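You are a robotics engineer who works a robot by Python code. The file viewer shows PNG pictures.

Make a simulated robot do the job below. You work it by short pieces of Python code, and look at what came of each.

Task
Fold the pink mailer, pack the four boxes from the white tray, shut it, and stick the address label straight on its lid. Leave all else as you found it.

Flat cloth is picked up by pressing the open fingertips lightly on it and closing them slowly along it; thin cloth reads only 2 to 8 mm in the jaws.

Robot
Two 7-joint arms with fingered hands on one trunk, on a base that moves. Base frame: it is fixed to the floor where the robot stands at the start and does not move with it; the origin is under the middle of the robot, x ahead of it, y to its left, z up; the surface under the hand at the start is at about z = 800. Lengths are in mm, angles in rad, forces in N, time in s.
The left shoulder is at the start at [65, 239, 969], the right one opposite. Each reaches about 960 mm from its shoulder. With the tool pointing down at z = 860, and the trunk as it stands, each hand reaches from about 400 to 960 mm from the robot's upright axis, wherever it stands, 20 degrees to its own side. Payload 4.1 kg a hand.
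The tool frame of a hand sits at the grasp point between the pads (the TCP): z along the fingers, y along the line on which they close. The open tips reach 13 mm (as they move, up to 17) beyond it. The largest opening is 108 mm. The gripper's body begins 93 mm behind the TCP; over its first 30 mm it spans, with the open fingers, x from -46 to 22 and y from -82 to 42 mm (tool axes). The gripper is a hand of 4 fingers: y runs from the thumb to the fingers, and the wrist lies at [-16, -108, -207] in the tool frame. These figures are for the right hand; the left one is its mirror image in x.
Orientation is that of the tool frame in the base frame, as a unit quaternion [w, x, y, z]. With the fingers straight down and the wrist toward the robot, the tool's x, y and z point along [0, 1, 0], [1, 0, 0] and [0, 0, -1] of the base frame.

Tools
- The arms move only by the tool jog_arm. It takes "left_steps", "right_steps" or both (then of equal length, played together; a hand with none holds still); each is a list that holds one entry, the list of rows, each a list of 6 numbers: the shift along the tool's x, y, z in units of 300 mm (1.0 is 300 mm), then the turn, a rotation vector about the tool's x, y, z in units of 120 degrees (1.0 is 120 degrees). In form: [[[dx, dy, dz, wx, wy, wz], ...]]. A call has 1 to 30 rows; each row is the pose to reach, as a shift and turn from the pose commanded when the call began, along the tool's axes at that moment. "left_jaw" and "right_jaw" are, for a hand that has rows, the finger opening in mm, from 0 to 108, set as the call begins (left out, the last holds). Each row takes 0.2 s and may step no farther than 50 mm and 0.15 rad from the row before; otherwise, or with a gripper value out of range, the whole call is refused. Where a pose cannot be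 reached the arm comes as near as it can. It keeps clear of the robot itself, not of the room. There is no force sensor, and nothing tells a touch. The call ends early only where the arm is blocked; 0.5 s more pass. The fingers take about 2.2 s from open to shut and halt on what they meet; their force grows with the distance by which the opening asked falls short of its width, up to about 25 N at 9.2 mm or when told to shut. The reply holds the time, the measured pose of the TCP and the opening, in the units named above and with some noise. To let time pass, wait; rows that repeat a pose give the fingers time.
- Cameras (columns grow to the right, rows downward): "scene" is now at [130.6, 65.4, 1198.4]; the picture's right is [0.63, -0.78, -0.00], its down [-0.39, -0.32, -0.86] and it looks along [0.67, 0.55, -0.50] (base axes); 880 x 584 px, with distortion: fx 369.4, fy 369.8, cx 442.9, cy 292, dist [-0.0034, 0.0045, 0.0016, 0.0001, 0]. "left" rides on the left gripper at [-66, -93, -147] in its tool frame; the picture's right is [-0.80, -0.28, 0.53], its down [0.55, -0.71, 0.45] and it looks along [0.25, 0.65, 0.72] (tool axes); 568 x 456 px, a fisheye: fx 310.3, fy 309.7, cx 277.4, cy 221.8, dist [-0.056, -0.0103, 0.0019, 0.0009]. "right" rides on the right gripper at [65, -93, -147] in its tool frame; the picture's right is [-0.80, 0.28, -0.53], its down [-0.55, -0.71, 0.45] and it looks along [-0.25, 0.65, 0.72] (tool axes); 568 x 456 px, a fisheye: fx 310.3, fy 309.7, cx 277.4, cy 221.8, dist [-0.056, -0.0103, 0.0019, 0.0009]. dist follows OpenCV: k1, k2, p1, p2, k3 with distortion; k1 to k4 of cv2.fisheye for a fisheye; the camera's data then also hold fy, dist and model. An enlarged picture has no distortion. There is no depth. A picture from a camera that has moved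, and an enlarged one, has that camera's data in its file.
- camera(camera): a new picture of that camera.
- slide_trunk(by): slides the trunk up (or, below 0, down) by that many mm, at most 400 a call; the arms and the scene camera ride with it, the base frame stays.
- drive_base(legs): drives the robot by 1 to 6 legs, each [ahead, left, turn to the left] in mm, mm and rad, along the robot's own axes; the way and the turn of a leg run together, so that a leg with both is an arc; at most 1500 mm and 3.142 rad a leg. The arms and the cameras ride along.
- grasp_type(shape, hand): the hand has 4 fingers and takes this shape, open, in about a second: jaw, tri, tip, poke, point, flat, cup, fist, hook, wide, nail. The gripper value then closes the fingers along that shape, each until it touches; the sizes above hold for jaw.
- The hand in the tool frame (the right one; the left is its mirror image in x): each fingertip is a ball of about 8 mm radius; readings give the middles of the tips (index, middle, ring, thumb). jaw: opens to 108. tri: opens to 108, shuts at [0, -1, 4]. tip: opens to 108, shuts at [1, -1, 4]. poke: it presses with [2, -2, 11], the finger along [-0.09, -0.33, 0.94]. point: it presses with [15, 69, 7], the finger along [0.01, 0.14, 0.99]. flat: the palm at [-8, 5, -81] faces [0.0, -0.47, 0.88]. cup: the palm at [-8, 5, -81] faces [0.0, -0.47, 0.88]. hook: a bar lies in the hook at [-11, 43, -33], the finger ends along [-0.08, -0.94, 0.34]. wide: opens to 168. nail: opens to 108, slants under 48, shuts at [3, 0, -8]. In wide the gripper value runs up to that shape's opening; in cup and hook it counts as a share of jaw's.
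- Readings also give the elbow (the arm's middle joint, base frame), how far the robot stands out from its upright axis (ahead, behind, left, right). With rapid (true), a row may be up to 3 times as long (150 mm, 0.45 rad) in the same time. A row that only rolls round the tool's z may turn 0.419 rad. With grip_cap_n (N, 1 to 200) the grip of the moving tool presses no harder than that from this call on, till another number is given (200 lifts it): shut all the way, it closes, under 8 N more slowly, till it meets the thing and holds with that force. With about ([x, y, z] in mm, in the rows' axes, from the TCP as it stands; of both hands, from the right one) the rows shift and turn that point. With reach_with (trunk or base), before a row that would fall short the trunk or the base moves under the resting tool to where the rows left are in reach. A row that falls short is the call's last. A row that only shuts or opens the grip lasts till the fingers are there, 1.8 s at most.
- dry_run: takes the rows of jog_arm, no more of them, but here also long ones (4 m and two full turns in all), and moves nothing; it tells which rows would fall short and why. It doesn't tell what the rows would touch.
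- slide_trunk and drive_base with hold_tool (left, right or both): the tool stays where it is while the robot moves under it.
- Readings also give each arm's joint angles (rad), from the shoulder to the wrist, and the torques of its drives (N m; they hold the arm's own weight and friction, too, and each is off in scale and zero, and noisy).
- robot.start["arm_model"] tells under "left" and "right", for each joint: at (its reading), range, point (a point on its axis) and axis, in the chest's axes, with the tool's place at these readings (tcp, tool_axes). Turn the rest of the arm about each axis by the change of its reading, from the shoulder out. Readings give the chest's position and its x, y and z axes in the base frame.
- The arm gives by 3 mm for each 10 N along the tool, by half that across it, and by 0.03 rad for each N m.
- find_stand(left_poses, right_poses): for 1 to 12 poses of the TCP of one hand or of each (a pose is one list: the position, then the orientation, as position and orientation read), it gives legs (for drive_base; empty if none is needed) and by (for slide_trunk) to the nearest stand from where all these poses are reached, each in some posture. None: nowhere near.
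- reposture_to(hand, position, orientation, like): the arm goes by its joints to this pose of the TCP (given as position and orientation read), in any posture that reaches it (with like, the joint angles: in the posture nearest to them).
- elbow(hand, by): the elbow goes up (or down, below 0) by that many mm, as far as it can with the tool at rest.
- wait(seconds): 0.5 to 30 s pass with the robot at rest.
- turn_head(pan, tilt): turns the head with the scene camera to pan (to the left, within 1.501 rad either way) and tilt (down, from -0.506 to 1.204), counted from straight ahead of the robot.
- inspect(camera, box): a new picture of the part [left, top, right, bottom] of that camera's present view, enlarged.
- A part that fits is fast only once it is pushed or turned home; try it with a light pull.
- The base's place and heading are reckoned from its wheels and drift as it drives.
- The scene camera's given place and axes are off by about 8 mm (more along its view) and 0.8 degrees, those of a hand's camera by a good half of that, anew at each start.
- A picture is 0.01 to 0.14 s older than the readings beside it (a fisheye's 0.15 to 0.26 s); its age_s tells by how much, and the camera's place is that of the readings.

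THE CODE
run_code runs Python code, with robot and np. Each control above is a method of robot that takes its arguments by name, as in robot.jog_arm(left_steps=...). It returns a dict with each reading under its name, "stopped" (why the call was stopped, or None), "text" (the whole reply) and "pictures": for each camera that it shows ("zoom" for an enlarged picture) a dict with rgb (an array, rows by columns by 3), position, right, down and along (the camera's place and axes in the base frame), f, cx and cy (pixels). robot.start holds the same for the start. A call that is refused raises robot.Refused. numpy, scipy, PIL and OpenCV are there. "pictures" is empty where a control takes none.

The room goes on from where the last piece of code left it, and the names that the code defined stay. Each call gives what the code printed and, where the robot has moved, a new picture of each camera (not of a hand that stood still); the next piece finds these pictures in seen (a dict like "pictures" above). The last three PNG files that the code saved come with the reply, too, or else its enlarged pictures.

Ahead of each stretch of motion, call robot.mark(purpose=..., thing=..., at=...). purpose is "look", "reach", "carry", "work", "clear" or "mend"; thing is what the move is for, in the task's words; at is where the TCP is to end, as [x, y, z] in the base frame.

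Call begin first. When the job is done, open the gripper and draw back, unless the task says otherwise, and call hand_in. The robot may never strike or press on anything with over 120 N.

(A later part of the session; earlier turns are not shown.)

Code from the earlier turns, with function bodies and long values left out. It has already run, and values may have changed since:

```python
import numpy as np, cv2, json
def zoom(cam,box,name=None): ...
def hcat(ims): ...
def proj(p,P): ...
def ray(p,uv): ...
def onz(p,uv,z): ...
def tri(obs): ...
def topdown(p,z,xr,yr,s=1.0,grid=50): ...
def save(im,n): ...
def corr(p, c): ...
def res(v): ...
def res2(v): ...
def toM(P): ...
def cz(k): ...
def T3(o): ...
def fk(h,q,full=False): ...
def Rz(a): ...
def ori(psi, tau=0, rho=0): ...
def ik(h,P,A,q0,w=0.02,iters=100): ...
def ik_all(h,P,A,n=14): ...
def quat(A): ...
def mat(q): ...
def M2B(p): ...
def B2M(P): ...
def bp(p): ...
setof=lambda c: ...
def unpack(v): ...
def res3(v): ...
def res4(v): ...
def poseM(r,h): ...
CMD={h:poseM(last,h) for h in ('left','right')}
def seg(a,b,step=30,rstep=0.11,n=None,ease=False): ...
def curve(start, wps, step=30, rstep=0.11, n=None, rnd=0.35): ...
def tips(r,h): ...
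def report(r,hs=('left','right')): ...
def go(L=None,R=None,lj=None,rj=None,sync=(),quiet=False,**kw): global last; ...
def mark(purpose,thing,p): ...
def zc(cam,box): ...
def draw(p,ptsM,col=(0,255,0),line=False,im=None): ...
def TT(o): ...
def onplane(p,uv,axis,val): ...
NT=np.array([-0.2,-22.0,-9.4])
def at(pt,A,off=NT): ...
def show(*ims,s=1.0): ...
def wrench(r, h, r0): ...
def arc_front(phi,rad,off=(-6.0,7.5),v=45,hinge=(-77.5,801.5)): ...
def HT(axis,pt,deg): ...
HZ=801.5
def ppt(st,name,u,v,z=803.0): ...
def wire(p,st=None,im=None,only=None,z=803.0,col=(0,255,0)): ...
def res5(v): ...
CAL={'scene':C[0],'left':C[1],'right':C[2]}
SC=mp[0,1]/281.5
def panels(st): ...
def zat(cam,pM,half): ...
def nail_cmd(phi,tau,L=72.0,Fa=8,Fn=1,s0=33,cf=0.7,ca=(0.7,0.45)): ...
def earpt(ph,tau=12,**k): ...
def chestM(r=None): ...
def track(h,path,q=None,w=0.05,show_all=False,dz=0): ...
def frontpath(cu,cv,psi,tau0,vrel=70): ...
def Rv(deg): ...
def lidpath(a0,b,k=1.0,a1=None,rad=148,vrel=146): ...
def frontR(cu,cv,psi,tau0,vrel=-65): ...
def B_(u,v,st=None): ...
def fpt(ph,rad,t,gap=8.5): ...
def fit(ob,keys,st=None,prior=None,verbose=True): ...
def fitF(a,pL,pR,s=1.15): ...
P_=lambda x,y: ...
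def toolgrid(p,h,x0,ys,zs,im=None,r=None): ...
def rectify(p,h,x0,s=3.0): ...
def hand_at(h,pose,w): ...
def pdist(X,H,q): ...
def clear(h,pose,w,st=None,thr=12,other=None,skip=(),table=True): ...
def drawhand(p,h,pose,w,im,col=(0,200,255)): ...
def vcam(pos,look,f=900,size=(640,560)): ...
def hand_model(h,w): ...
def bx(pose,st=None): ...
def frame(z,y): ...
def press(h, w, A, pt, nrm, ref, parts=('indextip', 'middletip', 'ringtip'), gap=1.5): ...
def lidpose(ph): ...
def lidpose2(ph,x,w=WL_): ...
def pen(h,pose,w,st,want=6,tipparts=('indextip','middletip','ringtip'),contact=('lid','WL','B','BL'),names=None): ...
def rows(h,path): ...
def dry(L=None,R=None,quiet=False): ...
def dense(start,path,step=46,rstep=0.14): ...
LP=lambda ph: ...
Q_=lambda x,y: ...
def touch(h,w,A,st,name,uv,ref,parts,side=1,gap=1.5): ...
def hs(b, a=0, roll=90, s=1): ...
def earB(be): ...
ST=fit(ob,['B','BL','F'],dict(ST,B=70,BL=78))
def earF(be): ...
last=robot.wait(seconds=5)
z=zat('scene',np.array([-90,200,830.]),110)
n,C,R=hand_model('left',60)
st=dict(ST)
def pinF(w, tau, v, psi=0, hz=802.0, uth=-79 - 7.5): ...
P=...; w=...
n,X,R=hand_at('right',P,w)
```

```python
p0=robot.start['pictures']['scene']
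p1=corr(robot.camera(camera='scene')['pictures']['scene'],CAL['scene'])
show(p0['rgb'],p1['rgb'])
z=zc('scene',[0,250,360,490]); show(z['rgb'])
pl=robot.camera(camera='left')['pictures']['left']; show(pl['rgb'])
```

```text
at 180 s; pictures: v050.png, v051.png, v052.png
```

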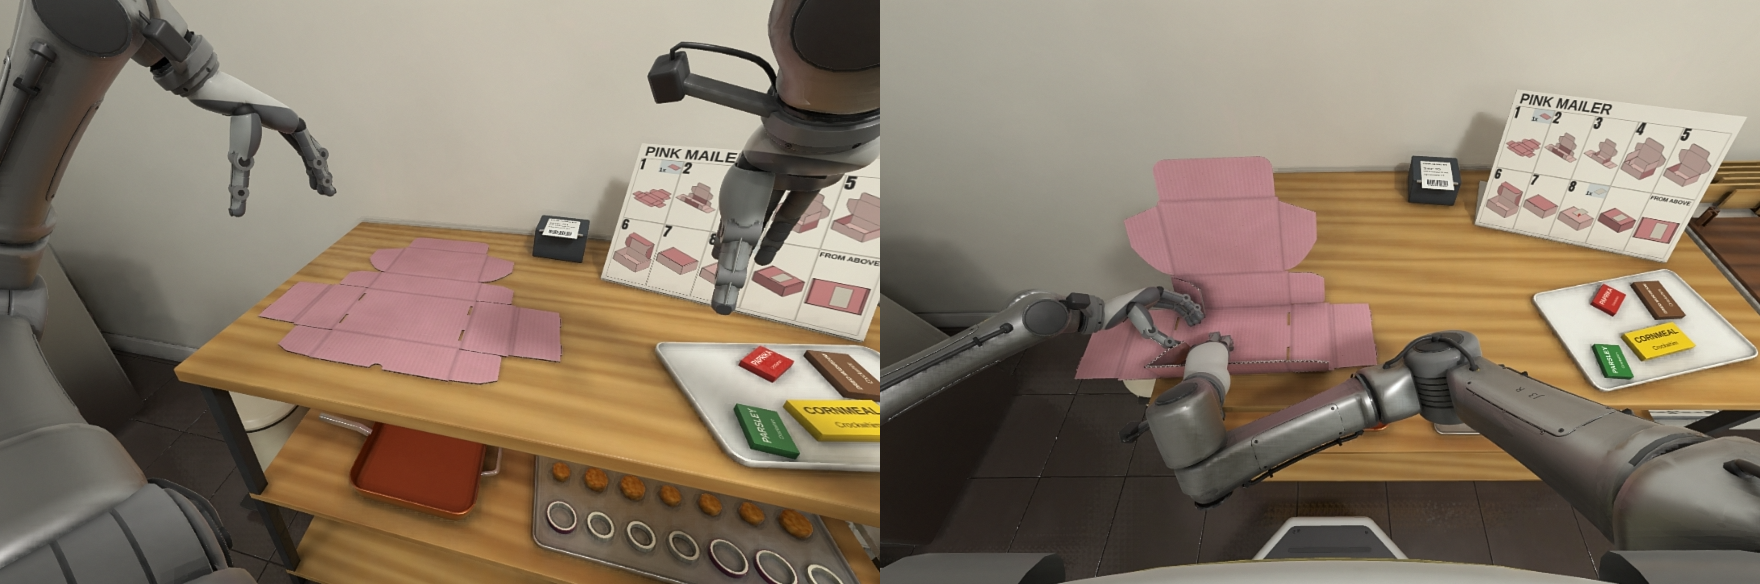

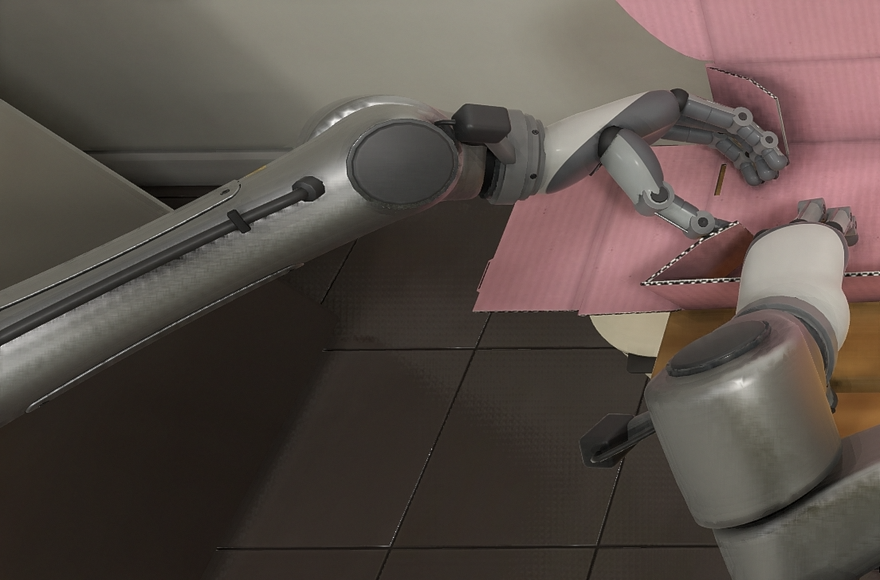

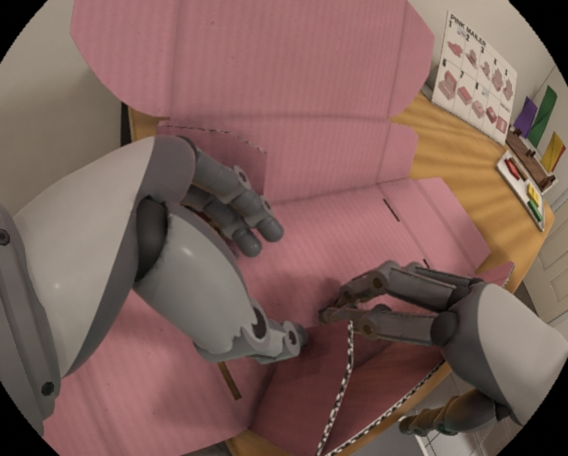

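```python
for zz in (0,200,300,400,500,600):
    print(zz,'bin left edge p1',B2M(onz(p1,(243,381),zz)).round(0),'front',B2M(onz(p1,(262,396),zz)).round(0),' p0 left',B2M(onz(p0,(232,398),zz)).round(0),'front',B2M(onz(p0,(262,425),zz)).round(0))
print('cabinet foot',B2M(onz(p1,(85,485),0)).round(0),B2M(onz(p1,(135,390),0)).round(0), B2M(onz(p0,(135,392),0)).round(0))
def alpha_of(pose,w,st):
    n,X,R=hand_at('left',pose,w); 
    for a in np.arange(120,-31,-1.0):
        s=dict(st); s['oL']=a; P=panels(s)
        d=np.min([pdist(X,*P[k])-R for k in ('oL','sL','iL')],0)
        if d.min()<0: return a,n[int(np.argmin(d))]
    return None,None
W=60; FT=np.array([10,W/2+8,4.]); TT=np.array([4,-W/2-8,3.])
def Lf(u,v,h,psi,tau): return bx(at([u,v,801.5+h],ori(psi,tau),FT))
S1=[Lf(-25,238,-58,-58,66),Lf(-22,232,10,-62,70),Lf(-14,205,75,-72,76),Lf(-8,165,118,-82,80),Lf(-6,129,135,-90,82)]
st0=dict(ST); st0.update(F=86,FL=80,BL=80)
for P in S1: print(P[0].round(0),alpha_of(P,W,st0),clear('left',P,W,st0,skip=('oL','sL','iL')))
c0=CMD['left']; 
A0=c0[1]
R1=(c0[0]+[0,75,12],A0)
R2=Lf(-50,320,60,-50,55); R3=Lf(-55,325,-50,-55,64)
pa=curve(c0,[R1,R2,R3,S1[0]],step=40,rstep=0.13)
q=track('left',pa,show_all=True)
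for P in pa: print(P[0].round(0),clear('left',P,W,st0))
pb=curve(S1[0],S1[1:],step=25)
q=track('left',pb,q,show_all=True)
```

```text
0 bin left edge p1 [190. 854.   0.] front [124. 754.   0.]  p0 left [348. 955.   0.] front [256. 734.   0.]
200 bin left edge p1 [ 98. 735. 200.] front [ 41. 649. 200.]  p0 left [199. 759. 200.] front [123. 575. 200.]
300 bin left edge p1 [ 52. 675. 300.] front [  0. 597. 300.]  p0 left [125. 661. 300.] front [ 56. 496. 300.]
400 bin left edge p1 [  6. 616. 400.] front [-41. 544. 400.]  p0 left [ 51. 564. 400.] front [-10. 417. 400.]
500 bin left edge p1 [-39. 556. 500.] front [-82. 492. 500.]  p0 left [-23. 466. 500.] front [-77. 337. 500.]
600 bin left edge p1 [-85. 497. 600.] front [-124.  439.  600.]  p0 left [-98. 368. 600.] front [-143.  258.  600.]
cabinet foot [-195. 1286.   -0.] [ 156. 1290.    0.] [ 273. 1396.    0.]
[-143.  438.  710.] (np.float64(-3.0), 'middle') {}
[-138.  431.  777.] (np.float64(21.0), 'middle') {}
[-126.  404.  841.] (np.float64(48.0), 'index') {}
[-116.  364.  883.] (np.float64(74.0), 'indextip') {}
[-111.  328.  899.] (np.float64(89.0), 'indextip') {'FL': 'thumbtip 1'}
    [-94. 286. 840.] e 0.0 m 0.58 [ 0.17  1.17 -0.52  1.93  1.74 -0.67  0.43] [-452.  582. 1081.]
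    [-94. 311. 844.] e 0.0 m 0.62 [ 0.13  1.16 -0.42  1.89  1.79 -0.75  0.35] [-462.  582. 1076.]
    [-97. 340. 847.] e 0.0 m 0.66 [ 0.06  1.14 -0.3   1.86  1.83 -0.82  0.24] [-479.  580. 1069.]
    [-103.  359.  846.] e 0.0 m 0.66 [-0.02  1.09 -0.18  1.85  1.83 -0.84  0.12] [-502.  575. 1054.]
    [-109.  373.  845.] e 0.0 m 0.66 [-0.09  1.03 -0.07  1.85  1.82 -0.87 -0.02] [-524.  566. 1036.]
    [-116.  389.  844.] e 0.0 m 0.67 [-0.15  0.95  0.05  1.85  1.82 -0.92 -0.16] [-544.  551. 1015.]
    [-124.  404.  843.] e 0.0 m 0.68 [-0.19  0.87  0.16  1.83  1.83 -0.98 -0.32] [-561.  534.  993.]
    [-131.  421.  841.] e 0.0 m 0.71 [-0.22  0.78  0.27  1.81  1.84 -1.06 -0.49] [-573.  513.  973.]
    [-139.  437.  840.] e 0.0 m 0.75 [-0.22  0.7   0.38  1.77  1.87 -1.14 -0.66] [-579.  494.  954.]
    [-146.  454.  838.] e 0.0 m 0.78 [-0.22  0.64  0.47  1.72  1.91 -1.23 -0.84] [-580.  477.  940.]
    [-154.  471.  837.] e 0.0 m 0.69 [-0.2   0.59  0.56  1.65  1.95 -1.32 -1.  ] [-577.  464.  930.]
    [-162.  487.  835.] e 0.0 m 0.59 [-0.18  0.56  0.64  1.57  2.   -1.42 -1.16] [-571.  456.  923.]
    [-169.  503.  830.] e 0.0 m 0.49 [-0.15  0.54  0.7   1.47  2.04 -1.52 -1.32] [-560.  453.  920.]
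    [-175.  518.  813.] e 0.0 m 0.36 [-0.1   0.54  0.75  1.3   2.08 -1.65 -1.5 ] [-541.  454.  919.]
    [-177.  522.  778.] e 0.0 m 0.23 [-0.01  0.56  0.76  1.04  2.07 -1.78 -1.67] [-508.  460.  924.]
    [-177.  522.  745.] e 0.0 m 0.09 [ 0.12  0.61  0.78  0.69  1.98 -1.92 -1.86] [-459.  475.  941.]
    [-171.  507.  720.] e 23.9 m 0.0 [ 0.26  0.61  1.05  0.44  1.61 -2.01 -2.01] [-413.  474.  955.]
    [-161.  481.  715.] e 17.9 m 0.0 [ 0.32  0.63  0.99  0.3   1.6  -2.01 -2.1 ] [-392.  478.  966.]
    [-151.  458.  712.] e 9.5 m 0.0 [ 0.36  0.63  0.93  0.22  1.61 -2.01 -2.16] [-378.  475.  971.]
    [-143.  438.  710.] e 2.9 m 0.0 [ 0.41  0.64  0.93  0.11  1.55 -2.01 -2.24] [-361.  477.  982.]
max err 23.9 min margin 0.0 end q [ 0.41  0.64  0.93  0.11  1.55 -2.01 -2.24] elbow [-361.  477.  982.]
[-94. 286. 840.] {'base': 'ringtip 1', 'FL': 'thumb -9', 'BL': 'middle -11', 'oL': 'ringtip 7', 'table': 'ringtip 4'}
[-94. 311. 844.] {'base': 'ringtip 9', 'FL': 'thumbtip -5', 'BL': 'middle -8', 'oL': 'ringtip 5', 'table': 'ringtip 8'}
[-97. 340. 847.] {'BL': 'indextip -6', 'oL': 'ringtip 9'}
[-103.  359.  846.] {}
[-109.  373.  845.] {}
[-116.  389.  844.] {}
[-124.  404.  843.] {}
[-131.  421.  841.] {}
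[-139.  437.  840.] {'iL': 'thumbtip 8'}
[-146.  454.  838.] {'iL': 'thumbtip 3'}
[-154.  471.  837.] {'iL': 'thumbtip 10'}
[-162.  487.  835.] {}
[-169.  503.  830.] {}
[-175.  518.  813.] {}
[-177.  522.  778.] {}
[-177.  522.  745.] {}
[-171.  507.  720.] {}
[-161.  481.  715.] {}
[-151.  458.  712.] {'iL': 'middle 7'}
[-143.  438.  710.] {'iL': 'middle 7'}
    [-142.  436.  724.] e 23.3 m 0.0 [ 0.45  0.69  0.95  0.03  1.49 -2.01 -2.29] [-350.  489. 1001.]
    [-141.  435.  741.] e 107.3 m 0.0 [ 0.51  0.76  0.97  0.03  1.43 -2.01 -2.34] [-338.  504. 1027.]
    [-139.  433.  760.] e 269.0 m 0.0 [ 0.62  0.88  0.94  0.03  1.35 -2.01 -2.46] [-321.  528. 1080.]
    [-137.  428.  781.] e 1247.6 m 0.0 [ 1.64  1.48  0.45  0.03  0.8  -1.74 -3.  ] [-375.  563. 1402.]
    [-133.  421.  802.] e 670.2 m 0.0 [ 1.56  0.89  2.16  1.67 -1.4  -2.01 -3.  ] [-202.  462. 1309.]
    [-129.  411.  823.] e 313.7 m 0.0 [ 0.83  0.66  2.57  0.63 -0.54 -2.01 -2.38] [-268.  457. 1044.]
    [-125.  400.  843.] e 339.8 m 0.0 [ 0.87  0.65  2.57  0.65 -0.54 -2.01 -2.34] [-257.  451. 1051.]
    [-121.  386.  860.] e 368.7 m 0.0 [ 0.91  0.65  2.57  0.67 -0.61 -2.01 -2.35] [-246.  448. 1063.]
    [-118.  371.  875.] e 394.2 m 0.0 [ 0.95  0.65  2.57  0.67 -0.68 -2.01 -2.35] [-236.  444. 1074.]
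    [-115.  356.  887.] e 412.5 m 0.0 [ 0.99  0.64  2.57  0.67 -0.74 -2.01 -2.36] [-227.  438. 1082.]
    [-113.  341.  894.] e 423.1 m 0.0 [ 1.01  0.63  2.57  0.66 -0.79 -2.01 -2.36] [-219.  431. 1086.]
    [-111.  328.  899.] e 430.5 m 0.0 [ 1.03  0.61  2.57  0.66 -0.81 -2.01 -2.36] [-214.  425. 1089.]
max err 1247.6 min margin 0.0 end q [ 1.03  0.61  2.57  0.66 -0.81 -2.01 -2.36] elbow [-214.  425. 1089.]
at 180 s; pictures: none, as the robot has not moved
```

```python
S1=[Lf(-32,226,-60,-32,66),Lf(-25,226,8,-48,68),Lf(-15,203,75,-68,72),Lf(-8,165,118,-82,76),Lf(-6,129,135,-90,78)]
for P in S1: print(P[0].round(0),alpha_of(P,W,st0),clear('left',P,W,st0,skip=('oL','sL','iL')))
R1=(c0[0]+[0,72,22],A0)
R2=Lf(-75,262,85,-32,48); R3=Lf(-115,272,-45,-30,62)
pa=curve(c0,[R1,R2,R3,S1[0]],step=42,rstep=0.13)
q=track('left',pa,show_all=True)
for P in pa: print(P[0].round(0),clear('left',P,W,st0))
pb=curve(S1[0],S1[1:],step=25)
q=track('left',pb,q,show_all=True)
```

```text
[-152.  416.  708.] (np.float64(-5.0), 'middle') {}
[-143.  421.  776.] (np.float64(23.0), 'middle') {}
[-128.  403.  842.] (np.float64(49.0), 'index') {}
[-116.  366.  884.] (np.float64(74.0), 'indextip') {}
[-111.  331.  900.] (np.float64(89.0), 'middletip') {'FL': 'thumbtip 7'}
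    [-94. 286. 843.] e 0.0 m 0.57 [ 0.17  1.17 -0.52  1.94  1.74 -0.67  0.43] [-452.  582. 1083.]
    [-94. 311. 850.] e 0.0 m 0.61 [ 0.13  1.17 -0.42  1.9   1.8  -0.75  0.37] [-462.  583. 1080.]
    [-99. 337. 857.] e 0.0 m 0.61 [ 0.05  1.17 -0.31  1.9   1.81 -0.78  0.29] [-483.  586. 1079.]
    [-108.  351.  858.] e 0.0 m 0.57 [-0.04  1.15 -0.22  1.94  1.76 -0.76  0.22] [-508.  586. 1074.]
    [-117.  361.  859.] e 0.0 m 0.52 [-0.13  1.13 -0.14  1.99  1.71 -0.72  0.15] [-533.  583. 1068.]
    [-126.  371.  859.] e 0.0 m 0.48 [-0.22  1.09 -0.05  2.03  1.67 -0.69  0.06] [-560.  577. 1060.]
    [-136.  382.  859.] e 0.0 m 0.45 [-0.31  1.04  0.03  2.06  1.65 -0.67 -0.05] [-588.  567. 1047.]
    [-147.  393.  859.] e 0.0 m 0.43 [-0.38  0.96  0.12  2.09  1.64 -0.67 -0.2 ] [-616.  550. 1030.]
    [-158.  405.  860.] e 0.0 m 0.41 [-0.43  0.86  0.22  2.1   1.66 -0.7  -0.37] [-641.  526. 1008.]
    [-168.  416.  860.] e 0.0 m 0.41 [-0.46  0.73  0.32  2.1   1.69 -0.76 -0.56] [-661.  495.  982.]
    [-179.  427.  859.] e 0.0 m 0.42 [-0.47  0.61  0.43  2.09  1.74 -0.85 -0.76] [-674.  459.  956.]
    [-190.  438.  856.] e 0.0 m 0.45 [-0.46  0.48  0.53  2.06  1.8  -0.95 -0.96] [-678.  422.  933.]
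    [-202.  449.  845.] e 0.0 m 0.51 [-0.44  0.37  0.63  2.    1.88 -1.06 -1.17] [-675.  386.  913.]
    [-215.  456.  818.] e 0.0 m 0.64 [-0.4   0.27  0.72  1.88  1.96 -1.19 -1.38] [-663.  354.  895.]
    [-224.  457.  783.] e 0.0 m 0.61 [-0.36  0.21  0.77  1.73  2.01 -1.3  -1.53] [-647.  335.  884.]
    [-232.  458.  749.] e 0.0 m 0.58 [-0.31  0.18  0.83  1.57  2.04 -1.4  -1.65] [-629.  326.  876.]
    [-220.  450.  723.] e 0.0 m 0.53 [-0.24  0.17  0.85  1.42  2.05 -1.47 -1.75] [-601.  323.  869.]
    [-195.  437.  716.] e 0.0 m 0.53 [-0.18  0.16  0.85  1.37  2.03 -1.48 -1.78] [-579.  320.  865.]
    [-172.  426.  712.] e 0.0 m 0.53 [-0.13  0.15  0.84  1.33  2.01 -1.48 -1.81] [-559.  318.  862.]
    [-152.  416.  708.] e 0.0 m 0.53 [-0.09  0.15  0.84  1.28  1.99 -1.48 -1.83] [-542.  317.  861.]
max err 0.0 min margin 0.41 end q [-0.09  0.15  0.84  1.28  1.99 -1.48 -1.83] elbow [-542.  317.  861.]
[-94. 286. 843.] {'base': 'ringtip 4', 'FL': 'thumb -9', 'BL': 'middle -11', 'oL': 'ringtip 10', 'table': 'ringtip 7'}
[-94. 311. 850.] {'FL': 'thumbtip -5', 'BL': 'middle -8', 'oL': 'ringtip 11'}
[-99. 337. 857.] {'BL': 'indextip -9'}
[-108.  351.  858.] {'BL': 'indextip 4'}
[-117.  361.  859.] {}
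[-126.  371.  859.] {}
[-136.  382.  859.] {}
[-147.  393.  859.] {}
[-158.  405.  860.] {}
[-168.  416.  860.] {}
[-179.  427.  859.] {}
[-190.  438.  856.] {}
[-202.  449.  845.] {}
[-215.  456.  818.] {}
[-224.  457.  783.] {}
[-232.  458.  749.] {}
[-220.  450.  723.] {}
[-195.  437.  716.] {}
[-172.  426.  712.] {'iL': 'middle 8'}
[-152.  416.  708.] {'iL': 'middle 9'}
    [-150.  417.  722.] e 0.0 m 0.5 [-0.08  0.18  0.82  1.29  2.01 -1.51 -1.79] [-539.  328.  863.]
    [-148.  419.  740.] e 0.0 m 0.46 [-0.07  0.22  0.8   1.3   2.03 -1.55 -1.74] [-534.  343.  867.]
    [-145.  420.  760.] e 0.0 m 0.41 [-0.06  0.27  0.77  1.3   2.05 -1.59 -1.69] [-528.  360.  872.]
    [-142.  419.  781.] e 0.0 m 0.36 [-0.04  0.32  0.74  1.28  2.09 -1.65 -1.64] [-517.  378.  879.]
    [-138.  414.  801.] e 0.0 m 0.3 [-0.    0.37  0.71  1.26  2.13 -1.7  -1.6 ] [-504.  394.  886.]
    [-133.  409.  821.] e 0.0 m 0.24 [ 0.03  0.41  0.67  1.23  2.17 -1.76 -1.55] [-488.  408.  894.]
    [-128.  401.  840.] e 0.0 m 0.19 [ 0.08  0.45  0.63  1.2   2.22 -1.82 -1.51] [-471.  419.  902.]
    [-124.  389.  858.] e 0.0 m 0.14 [ 0.12  0.47  0.58  1.19  2.26 -1.87 -1.47] [-454.  425.  908.]
    [-119.  375.  874.] e 0.0 m 0.1 [ 0.16  0.48  0.54  1.17  2.3  -1.91 -1.43] [-438.  427.  913.]
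    [-116.  359.  887.] e 0.0 m 0.07 [ 0.19  0.48  0.5   1.16  2.34 -1.94 -1.39] [-424.  426.  917.]
    [-113.  344.  894.] e 0.0 m 0.06 [ 0.21  0.48  0.47  1.17  2.36 -1.95 -1.37] [-415.  423.  918.]
    [-111.  331.  900.] e 0.0 m 0.04 [ 0.23  0.47  0.44  1.17  2.38 -1.96 -1.35] [-407.  420.  918.]
max err 0.0 min margin 0.04 end q [ 0.23  0.47  0.44  1.17  2.38 -1.96 -1.35] elbow [-407.  420.  918.]
at 180 s; pictures: none, as the robot has not moved
```

```python
r0=CMD['right']
def pinR2(u,v,z,tau=-4): 
    A=ori(2,tau); return bx((np.array([u,v,z+4*np.cos(np.radians(tau))+38*np.sin(np.radians(-tau))]),A))
Rup=(r0[0]+[2,-6,36],ori(6,-2))
Rov=pinR2(-57,-22,826); Rpin=pinR2(-57,-22,803.0)
st1=dict(st0); st1['F']=82
print(clear('right',Rup,108,st1),clear('right',Rov,60,st1),clear('right',pinR2(-57,-22,810.5),60,st1))
for F in (84,86,88,90):
    s=dict(st1); s['F']=F; print(F,clear('right',pinR2(-57,-22,810.5),60,s))
La=pa[:6]; Ra=[r0]*3+seg(r0,Rup,n=3)
Lb=pa[6:]; Rb=seg(Rup,Rov,n=7,ease=True)+seg(Rov,Rpin,n=5,ease=True)
ok=dry(La+Lb,Ra+Rb)
if ok:
    mark('reach','pink mailer (left side wall)',S1[0][0])
    go(dense(c0,La) if False else La,Ra,quiet=True)
    go(Lb,Rb,lj=60,rj=60)
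    z=zat('scene',np.array([-90,260,830.]),110); show(wire(z,st0))
```

```text
{} {'F': 'thumb -6'} {'base': 'indextip 0', 'F': 'thenar -8', 'table': 'indextip 3'}
84 {'base': 'indextip 0', 'F': 'thenar -5', 'table': 'indextip 3'}
86 {'base': 'indextip 0', 'F': 'thenar -3', 'table': 'indextip 3'}
88 {'base': 'indextip 0', 'F': 'thenar -1', 'table': 'indextip 3'}
90 {'base': 'indextip 0', 'F': 'thenar 1', 'table': 'indextip 3'}
every row is in reach
time: 184.6 | left joints allow a turn about the tool's z of: [1.745, -1.92] | right joints allow a turn about the tool's z of: [1.222, -1.745] | stopped: None
  left pos [-150.7  414.   708.7] err [ 1.6 -2.1  0.3] [-0.  -0.1 -0.1] w 60.4 q [-0.2   0.31  0.53  1.25  2.3  -1.3  -1.96] tq [3.01, 11.79, 5.44, 7.93, 1.13, -0.3, 0.4]
     tips tool [[-9.2, 38.8, 4.1], [10.4, 37.5, 4.2], [26.4, 37.5, 0.1], [3.7, -37.7, 3.2]] idx [-138.4  396.3  742.5] thumb [-159.6  423.3  672.9]
  right pos [-146.1  168.1  817.2] err [-0.4  1.6  7.6] [ 0.1 -1.2 -0.1] w 58.6 q [ 0.86  0.06 -1.45  1.8   0.23 -1.76  1.67] tq [8.24, -1.64, 3.3, 2.92, 1.19, 0.8, -0.05]
     tips tool [[7.9, 36.4, 4.4], [-8.7, 36.7, 4.2], [-27.0, 38.1, -0.7], [-3.9, -37.4, 3.1]] idx [-110.7  178.6  811. ] thumb [-183.3  161.5  815.9]
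at 185 s; pictures: scene, right, left, v053.png
```

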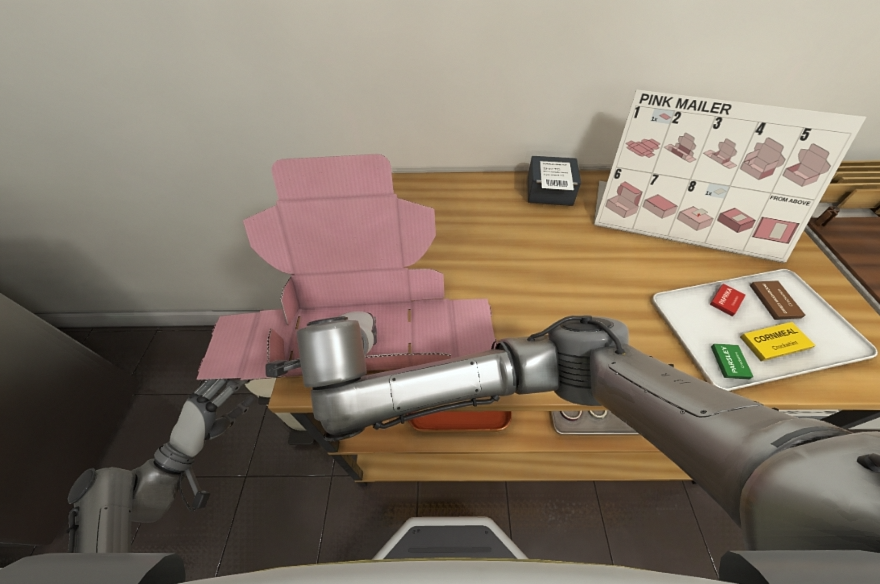

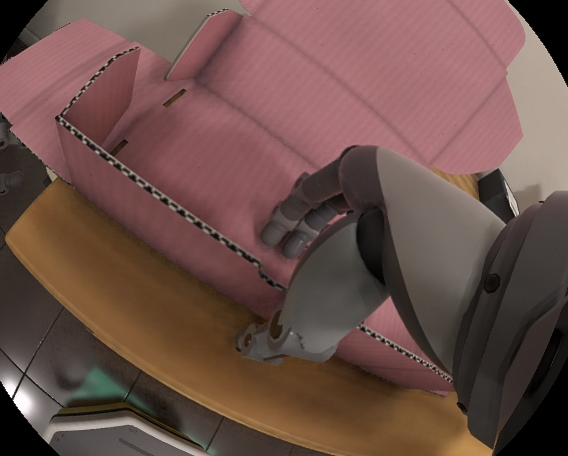

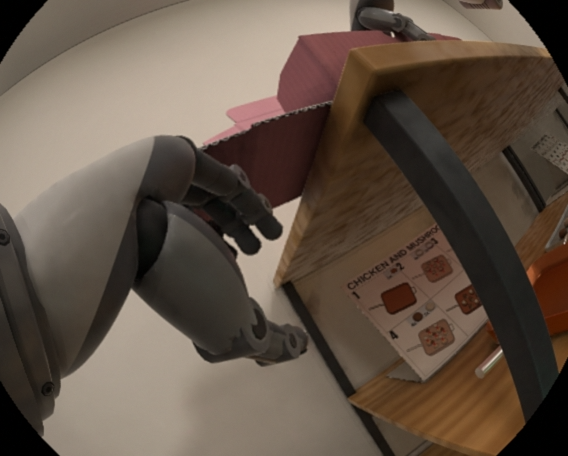

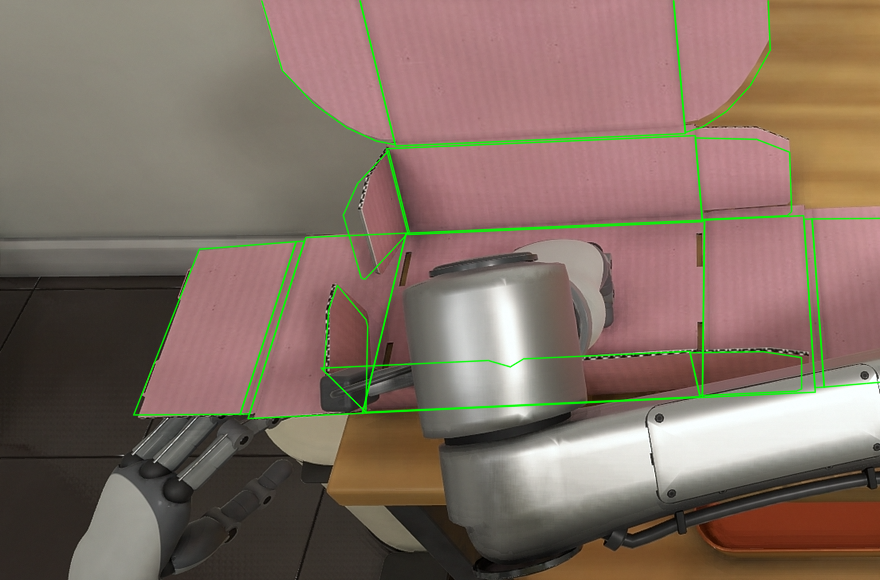

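```python
ob=[(z,'base',(77.5,119.5),(408,233)),(z,'base',(77.5,-119.5),(703,211)),(z,'iL',(70.7,281.5),(201,249)),(z,'iL',(-70.7,281.5),(139,414)),(z,'B',(154,117.8),(388,149)),(z,'BL',(136.4,189.8),(361,208)),(z,'BL',(80,188),(378,271)),(z,'FL',(-136.4,189.8),(334,285)),(z,'FR',(-136.4,-189.8),(808,353)),(z,'BR',(136.4,-189.8),(789,139))]
st2=fit(ob,['du','dv','yaw','F','B','BL','FL'],st0)
zr=corr(robot.camera(camera='right')['pictures']['right'],CAL['right'])
zr2=zat('right',np.array([-110,300,840.]),120)
show(wire(z,st2),wire(zr2,st2))
```

```text
{'du': -84.1, 'dv': 188.4, 'yaw': 3.7, 'F': 79.5, 'B': 64.4, 'BL': 87.9, 'FL': 79.1} rms mm 1.3
at 185 s; pictures: v054.png
```

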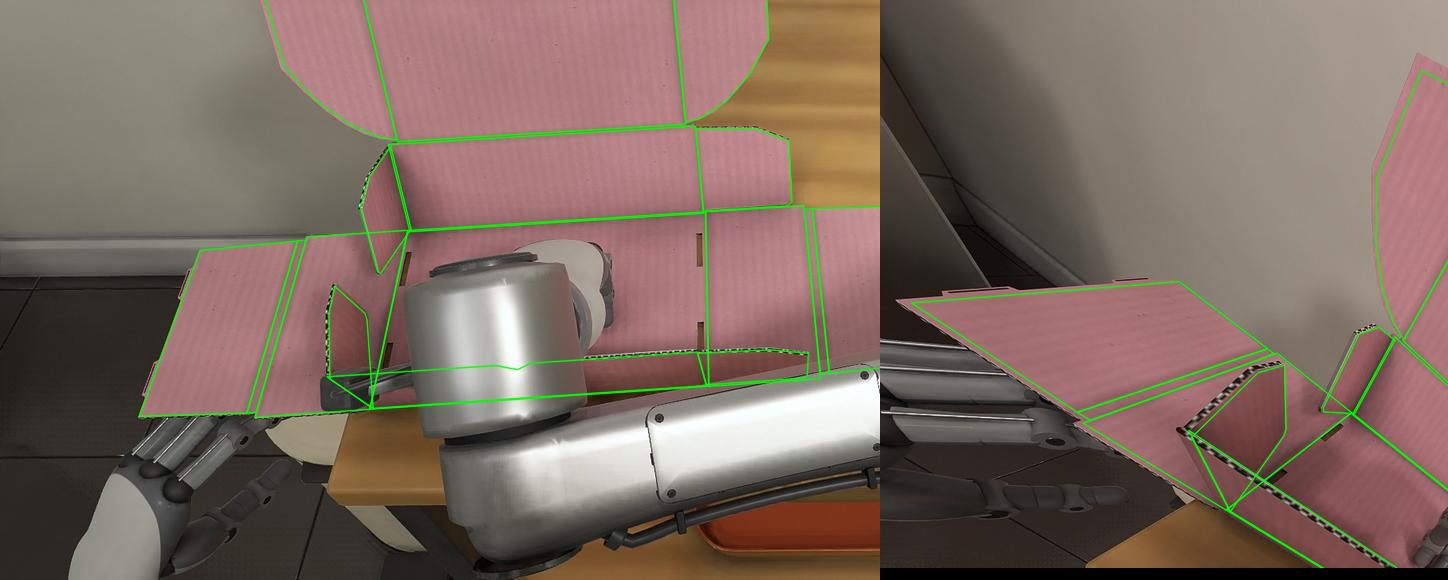

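```python
ST.update(st2)
def rollpose(beta,r,w=60,psi=-90,u=-8,gap=1.0,s=1,ht=None):
    b=np.radians(beta); T=np.array([119.5,79.9]); S=T+6.6*np.array([-np.sin(b/2),np.cos(b/2)])
    f=S+r*np.array([-np.sin(b),np.cos(b)])+9*np.array([np.cos(b),np.sin(b)])
    d=w+16; tv=119.5+9+gap; dv=tv-f[0]; dh=np.sqrt(max(d*d-dv*dv,0)); tau=np.degrees(np.arctan2(dh,dv))
    return f,tau,(tv,f[1]-dh)
for be,r in ((0,50),(20,50),(45,48),(70,47),(90,47),(105,50),(120,56),(128,62)):
    print(be,r,[np.round(x,0) for x in rollpose(be,r)])
S1=[Lf(-25,226,8,-48,68),Lf(-15,203,75,-64,71),Lf(-10,165,118,-76,74),Lf(-8,129,136,-82,76)]
S2=[]
for be,r,ps,tm in ((20,50,-85,70),(45,48,-88,58),(70,47,-90,90),(90,47,-90,90),(105,50,-90,90),(120,55,-90,90)):
    f,tau,t=rollpose(be,r); S2.append(Lf(-8,f[0],f[1],ps,min(tau,tm)))
    s=dict(ST); s.update(F=88,FL=90,BL=90,oL=90,sL=be/2,iL=be/2)
    print(be,round(tau),clear('left',S2[-1],60,s,other=(CMD['right'],60)))
pb=curve(CMD['left'],S1,step=26); pc=curve(S1[-1],S2,step=12,rstep=0.08)
q=track('left',pb+pc,show_all=True)
FTR=np.array([0,38,4.]); rp=CMD['right']; ft=rp[0]+rp[1]@FTR
Rt=at(ft,Rz(np.radians(4.3))@ori(0,-11),FTR); print(Rt[0],rp[0]); track('right',seg(rp,Rt,n=3))
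```

```text
0 50 [array([128., 136.]), np.float64(89.0), array([130.,  61.])]
20 50 [array([110., 136.]), np.float64(75.0), array([130.,  63.])]
45 48 [array([ 89., 126.]), np.float64(58.0), array([130.,  62.])]
70 47 [array([ 75., 110.]), np.float64(44.0), array([130.,  57.])]
90 47 [array([68., 94.]), np.float64(36.0), array([130.,  49.])]
105 50 [array([64., 80.]), np.float64(30.0), array([130.,  42.])]
120 56 [array([61., 63.]), np.float64(25.0), array([130.,  31.])]
128 62 [array([59., 52.]), np.float64(22.0), array([130.,  23.])]
20 75 {'FL': 'thumbtip 9', 'oL': 'thumbtip 7', 'iL': 'indextip -2'}
45 58 {'FL': 'thumbtip 3', 'oL': 'thumbtip 2', 'iL': 'indextip -1'}
70 44 {'FL': 'thumbtip 3', 'oL': 'thumbtip 2', 'iL': 'indextip -1'}
90 36 {'FL': 'thumbtip 3', 'oL': 'thumbtip 2', 'iL': 'indextip -1'}
105 30 {'FL': 'thumbtip 3', 'oL': 'thumbtip 1', 'iL': 'indextip -1'}
120 27 {'FL': 'thumbtip 3', 'oL': 'thumbtip 1', 'iL': 'indextip -1'}
    [-150.  416.  723.] e 0.0 m 0.6 [-0.14  0.26  0.67  1.28  2.15 -1.41 -1.85] [-560.  354.  872.]
    [-148.  417.  742.] e 0.0 m 0.52 [-0.11  0.25  0.72  1.3   2.1  -1.49 -1.77] [-547.  354.  871.]
    [-145.  417.  763.] e 0.0 m 0.45 [-0.08  0.28  0.73  1.32  2.09 -1.55 -1.7 ] [-536.  363.  873.]
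    [-141.  414.  786.] e 0.0 m 0.4 [-0.05  0.31  0.72  1.32  2.11 -1.61 -1.63] [-525.  376.  878.]
    [-136.  408.  810.] e 0.0 m 0.35 [-0.02  0.35  0.69  1.32  2.14 -1.66 -1.57] [-512.  389.  883.]
    [-130.  401.  834.] e 0.0 m 0.3 [ 0.01  0.39  0.66  1.32  2.18 -1.71 -1.52] [-498.  401.  890.]
    [-126.  388.  855.] e 0.0 m 0.26 [ 0.04  0.42  0.62  1.32  2.22 -1.75 -1.47] [-484.  409.  895.]
    [-121.  373.  872.] e 0.0 m 0.23 [ 0.07  0.43  0.58  1.32  2.26 -1.78 -1.43] [-471.  413.  899.]
    [-118.  357.  887.] e 0.0 m 0.21 [ 0.1   0.44  0.55  1.33  2.29 -1.79 -1.39] [-461.  414.  901.]
    [-115.  341.  895.] e 0.0 m 0.21 [ 0.12  0.43  0.51  1.34  2.31 -1.8  -1.37] [-454.  411.  901.]
    [-113.  327.  902.] e 0.0 m 0.21 [ 0.13  0.43  0.49  1.35  2.33 -1.8  -1.36] [-448.  408.  901.]
    [-112.  322.  902.] e 0.0 m 0.23 [ 0.13  0.44  0.46  1.38  2.31 -1.78 -1.35] [-449.  413.  903.]
    [-112.  315.  903.] e 0.0 m 0.25 [ 0.13  0.47  0.42  1.42  2.3  -1.76 -1.34] [-449.  419.  907.]
    [-111.  310.  902.] e 0.0 m 0.27 [ 0.12  0.49  0.38  1.45  2.28 -1.73 -1.34] [-449.  427.  911.]
    [-111.  306.  901.] e 0.0 m 0.3 [ 0.12  0.53  0.34  1.49  2.25 -1.71 -1.33] [-450.  437.  917.]
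    [-110.  301.  898.] e 0.0 m 0.33 [ 0.12  0.56  0.29  1.53  2.23 -1.67 -1.33] [-450.  448.  924.]
    [-110.  298.  896.] e 0.0 m 0.37 [ 0.12  0.6   0.24  1.57  2.2  -1.64 -1.32] [-451.  459.  931.]
    [-109.  296.  893.] e 0.0 m 0.41 [ 0.12  0.64  0.2   1.61  2.16 -1.6  -1.31] [-451.  470.  940.]
    [-109.  293.  890.] e 0.0 m 0.45 [ 0.12  0.68  0.15  1.65  2.13 -1.56 -1.29] [-450.  481.  949.]
    [-109.  291.  885.] e 0.0 m 0.49 [ 0.13  0.73  0.1   1.69  2.09 -1.52 -1.27] [-449.  492.  959.]
    [-109.  289.  879.] e 0.0 m 0.54 [ 0.13  0.76  0.05  1.73  2.05 -1.47 -1.26] [-449.  501.  968.]
    [-108.  287.  873.] e 0.0 m 0.58 [ 0.13  0.8  -0.    1.77  2.01 -1.43 -1.24] [-448.  510.  977.]
    [-108.  286.  866.] e 0.0 m 0.62 [ 0.14  0.83 -0.05  1.8   1.98 -1.38 -1.22] [-447.  518.  985.]
    [-108.  285.  858.] e 0.0 m 0.65 [ 0.15  0.85 -0.09  1.81  1.95 -1.35 -1.21] [-445.  522.  991.]
    [-108.  284.  851.] e 0.0 m 0.68 [ 0.15  0.87 -0.13  1.81  1.94 -1.33 -1.21] [-444.  525.  995.]
max err 0.0 min margin 0.21 end q [ 0.15  0.87 -0.13  1.81  1.94 -1.33 -1.21] elbow [-444.  525.  995.]
[-144.68443773  166.61192378  814.17725056] [-145.77118109  166.53021113  809.6410022 ]
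max err 0.0 min margin 0.27 end q [ 0.9   0.07 -1.4   1.76  0.42 -1.73  1.65] elbow [-221. -192.  995.]
at 185 s; pictures: none, as the robot has not moved
```

```python
pc1=curve(S1[-1],S2[:2],step=12,rstep=0.08)
LL=dense(CMD['left'],pb+pc1); RR=seg(rp,Rt,n=5,ease=True)
if dry(LL,RR):
    mark('work','pink mailer (left side wall)',LL[-1][0])
    go(LL,RR)
    s=dict(ST); s.update(F=88,FL=90,BL=90,oL=90,sL=22,iL=22)
    z=zat('scene',np.array([-90,260,850.]),110); zl=zat('left',np.array([-90,300,870.]),130); show(wire(z,s),wire(zl,s))
```

```text
every row is in reach
time: 188.1 | left joints allow a turn about the tool's z of: [1.92, -1.396] | right joints allow a turn about the tool's z of: [1.396, -4.014] | stopped: None
  left pos [-110.9  299.5  897.6] err [-0.8  0.  -0.1] [-0.1 -0.3 -0. ] w 60.8 q [ 0.11  0.66  0.18  1.55  2.3  -1.58 -1.38] tq [14.38, 14.9, 7.19, 6.63, 0.74, 0.24, 0.22]
     tips tool [[-8.0, 37.3, 4.6], [10.4, 38.2, 4.1], [26.4, 37.5, 0.1], [3.7, -37.7, 3.2]] idx [-116.7  275.2  926.8] thumb [-108.7  317.   863.9]
  right pos [-144.5  168.5  821.8] err [0.2 1.9 7.6] [-0.  -1.5 -0.2] w 60.1 q [ 0.86  0.05 -1.37  1.78  0.35 -1.77  1.61] tq [8.59, -2.23, 3.35, 2.1, 0.89, 0.76, -0.07]
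     tips tool [[8.9, 36.8, 4.1], [-10.1, 38.0, 4.2], [-27.0, 38.1, -0.7], [-3.9, -37.4, 3.1]] idx [-109.6  179.9  811.7] thumb [-181.5  162.   824.9]
at 188 s; pictures: scene, right, left, v055.png
```

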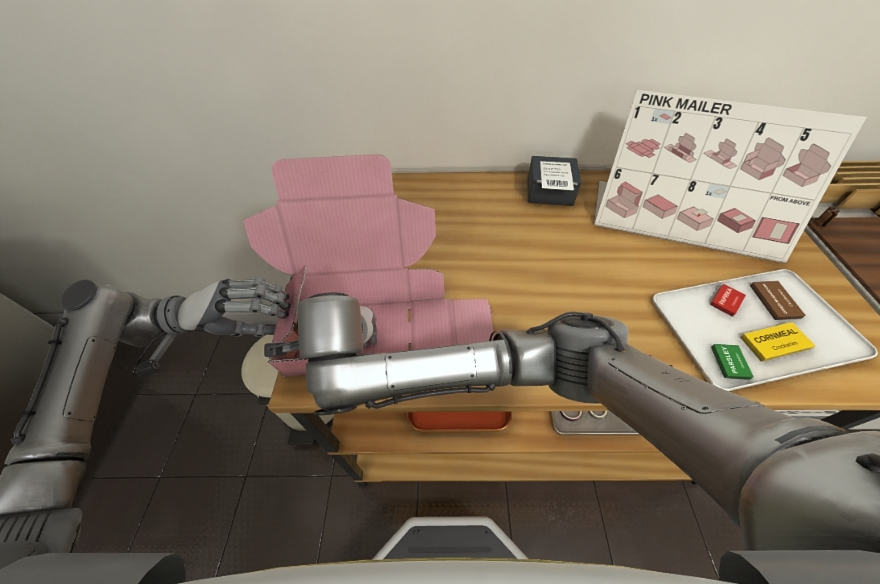

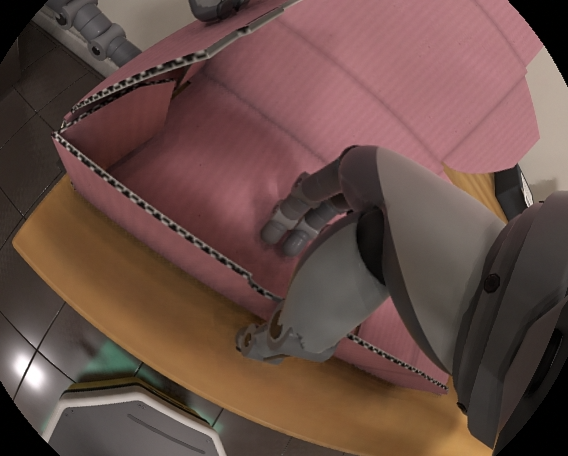

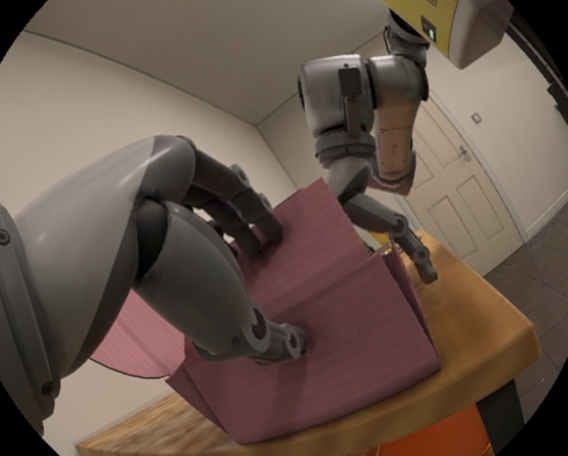

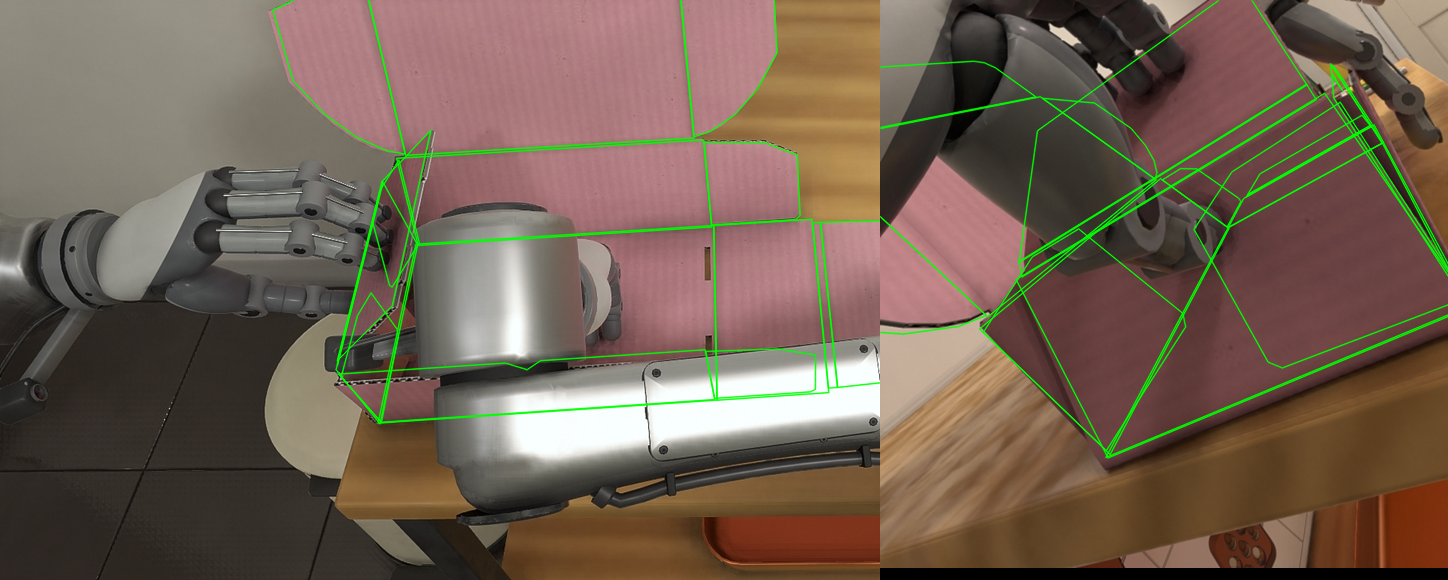

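```python
zr=zc('right',[20,0,320,240]); s.update(F=82)
show(zr['rgb'],wire(zr,s,only=('base','F','FL','oL','sL','iL')))
```

```text
at 188 s; pictures: v056.png
```

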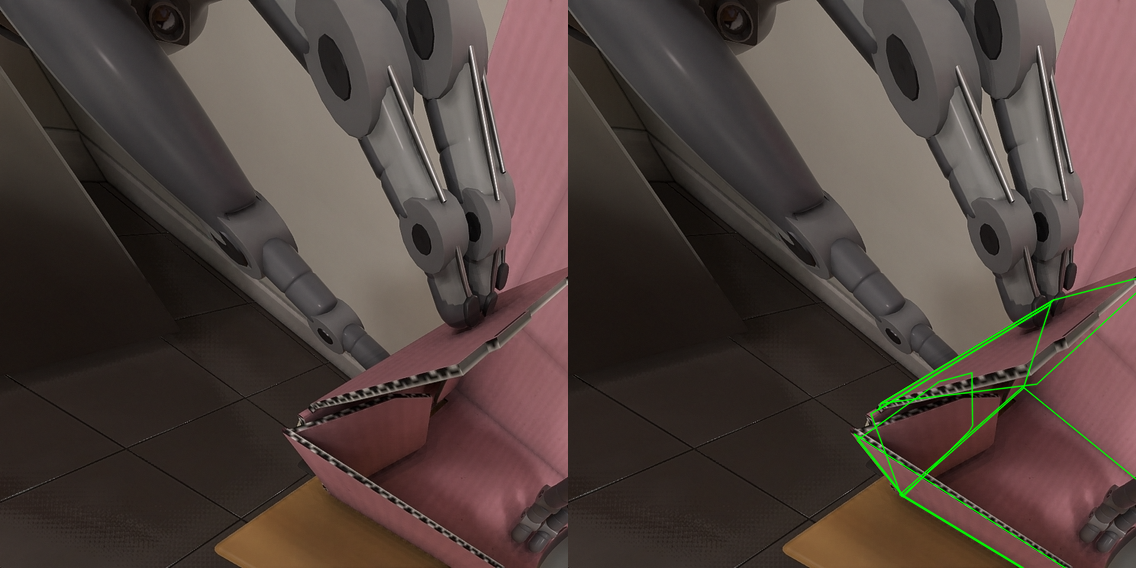

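```python
def Lth(w,tau,h,v=129.5,u=-8,psi=-90):
    A=ori(psi,tau); p=np.array([u,v,801.5+h])-A@np.array([10,-w/2-8,3.]); return bx((p,A))
pc2=curve(CMD['left'],S2[2:4],step=12,rstep=0.09)
pd=[Lth(50,29,48),Lth(40,21,46),Lth(30,14,43),Lth(20,7,41),Lth(10,2,39,v=129),Lth(9,0,38,v=128.6),Lth(9,0,38,v=128.6)]
print([np.round(np.linalg.norm(a[0]-b[0]),1) for a,b in zip([pc2[-1]]+pd[:-1],pd)])
if dry(pc2+pd):
    mark('work','pink mailer (left side wall)',pd[-1][0])
    go(pc2,quiet=True)
    r=go(pd,lj=0)
    print(r['text'][:300])
    s=dict(ST); s.update(F=84,FL=90,BL=90,oL=90,sL=90,iL=90)
    z=zat('scene',np.array([-90,260,850.]),110); zr=zc('right',[20,0,320,240]); show(wire(z,s),zr['rgb'])
```

```text
[np.float64(8.1), np.float64(8.1), np.float64(8.1), np.float64(6.7), np.float64(5.5), np.float64(1.5), np.float64(0.0)]
every row is in reach
STOPPED time: 191.1
left_position: [317.3, 712.3, 882.7]
left_orientation: [0.177, 0.955, 0.233, 0.055]
left_gripper_width: 67.2
left_shape: jaw
left_fingertips: [[-9.3, 40.7, 5.5], [9.0, 43.0, 3.9], [27.5, 38.6, -0.2], [3.8, -39.8, 2.4]]
left_joint angles: [0.168, 0.871, -0.054, 1.925, 1.841, -1.401, -1.075]
left_joint torques: [7.95, 15.77, 6.8, 0.96, -2.06, -0.51, -0.38]
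left_elbow: [-88.5, 783.9, 997.3]
right_position: [331.4, 583.0, 821.6]
right_orientation: [-0.04, 0.506, 0.859, -0.065]
right_gripper_width: 54.9
right_shape: jaw
right_fingertips: [[10.1, 36.0, 3.7], [-10.3, 35.1, 4.5], [-27.3, 33.9, 0.5], [-3.2, -34.7, 3.3]]
right_joint angles: [0.857, 0.054, -1.374, 1.787, 0.339, -1.768, 1.621]
right_joint torques: [11.99, -1.94, 6.92, 5.18, -1.02, 0.14, 0.12]
right_elbow: [405.4, 220.2, 982.3]
left joints allow a turn about the tool's z of: [2.618, -2.269]
trunk travel left (down, up): [-743.0, 197.0]
robot x, y, heading: [-9.4, 233.6, 0.431]
stands out: [548.0, 289.0, 613.0, 306.0]
chest position: [-5.9, 242.8, 1234.0]
chest axes: [[0.9083, 0.4183, -0.0023], [-0.4183, 0.9083, -0.0021], [0.0012, 0.0029, 1.0]]
head pan, tilt: [0.0, 0.901]
stopped in row 5 (left hand): the arm was blocked; the commanded pose is now the measured one
time: 191.1 | left joints allow a turn about the tool's z of: [2.618, -2.269] | stopped in row 5 (left hand): the arm was blocked; the commanded pose is now the measured one | stopped: stopped in row 5 (left hand): the arm was blocked; the commanded pose is now the measured one
  left pos [-101.6  292.4  882.7] err [  7.9 -10.7  40.2] [-21.2  -2.5  -1. ] w 67.2 q [ 0.17  0.87 -0.05  1.92  1.84 -1.4  -1.08] tq [7.95, 15.77, 6.8, 0.96, -2.06, -0.51, -0.38]
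     tips tool [[-9.3, 40.7, 5.5], [9.0, 43.0, 3.9], [27.5, 38.6, -0.2], [3.8, -39.8, 2.4]] idx [-109.1  252.   892.2] thumb [-99.3 328.7 866.1]
Traceback (most recent call last):
  File "code88", line 9, in <module>
    r=go(pd,lj=0)
  File "code22", line 64, in go
    raise RuntimeError('stopped')
RuntimeError: stopped
at 191 s; pictures: scene, right, left
```

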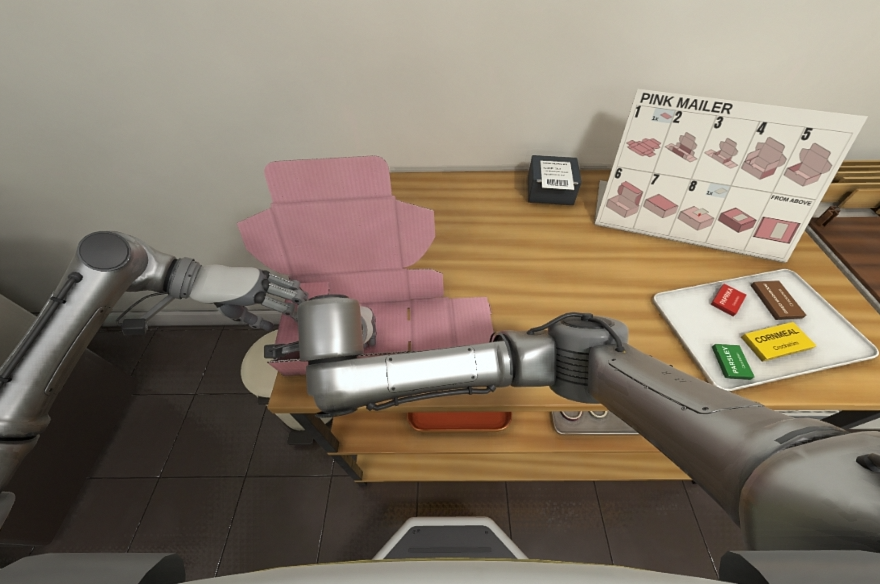

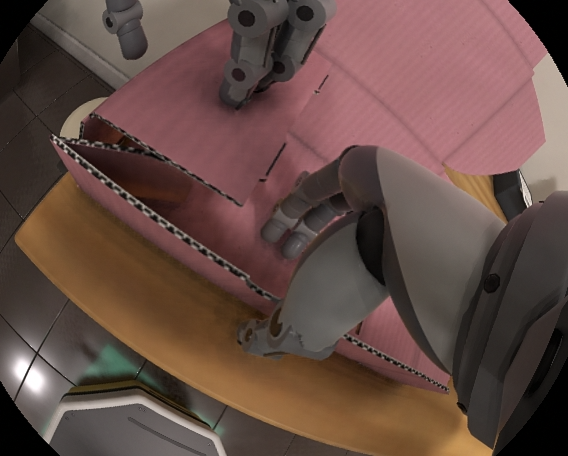

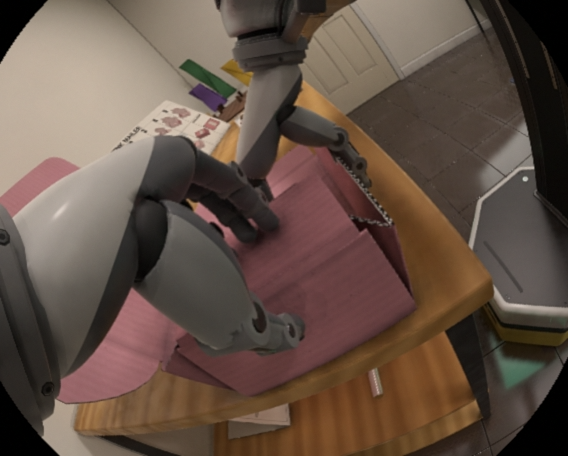

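```python
CMD['right']=poseM(last,'right')
zr=zc('right',[20,40,320,280]); zl=zc('left',[150,130,450,420]); z=zat('scene',np.array([-90,260,850.]),70)
show(zr['rgb'],zl['rgb']); show(z['rgb'])
```

```text
at 191 s; pictures: v057.png, v058.png
```

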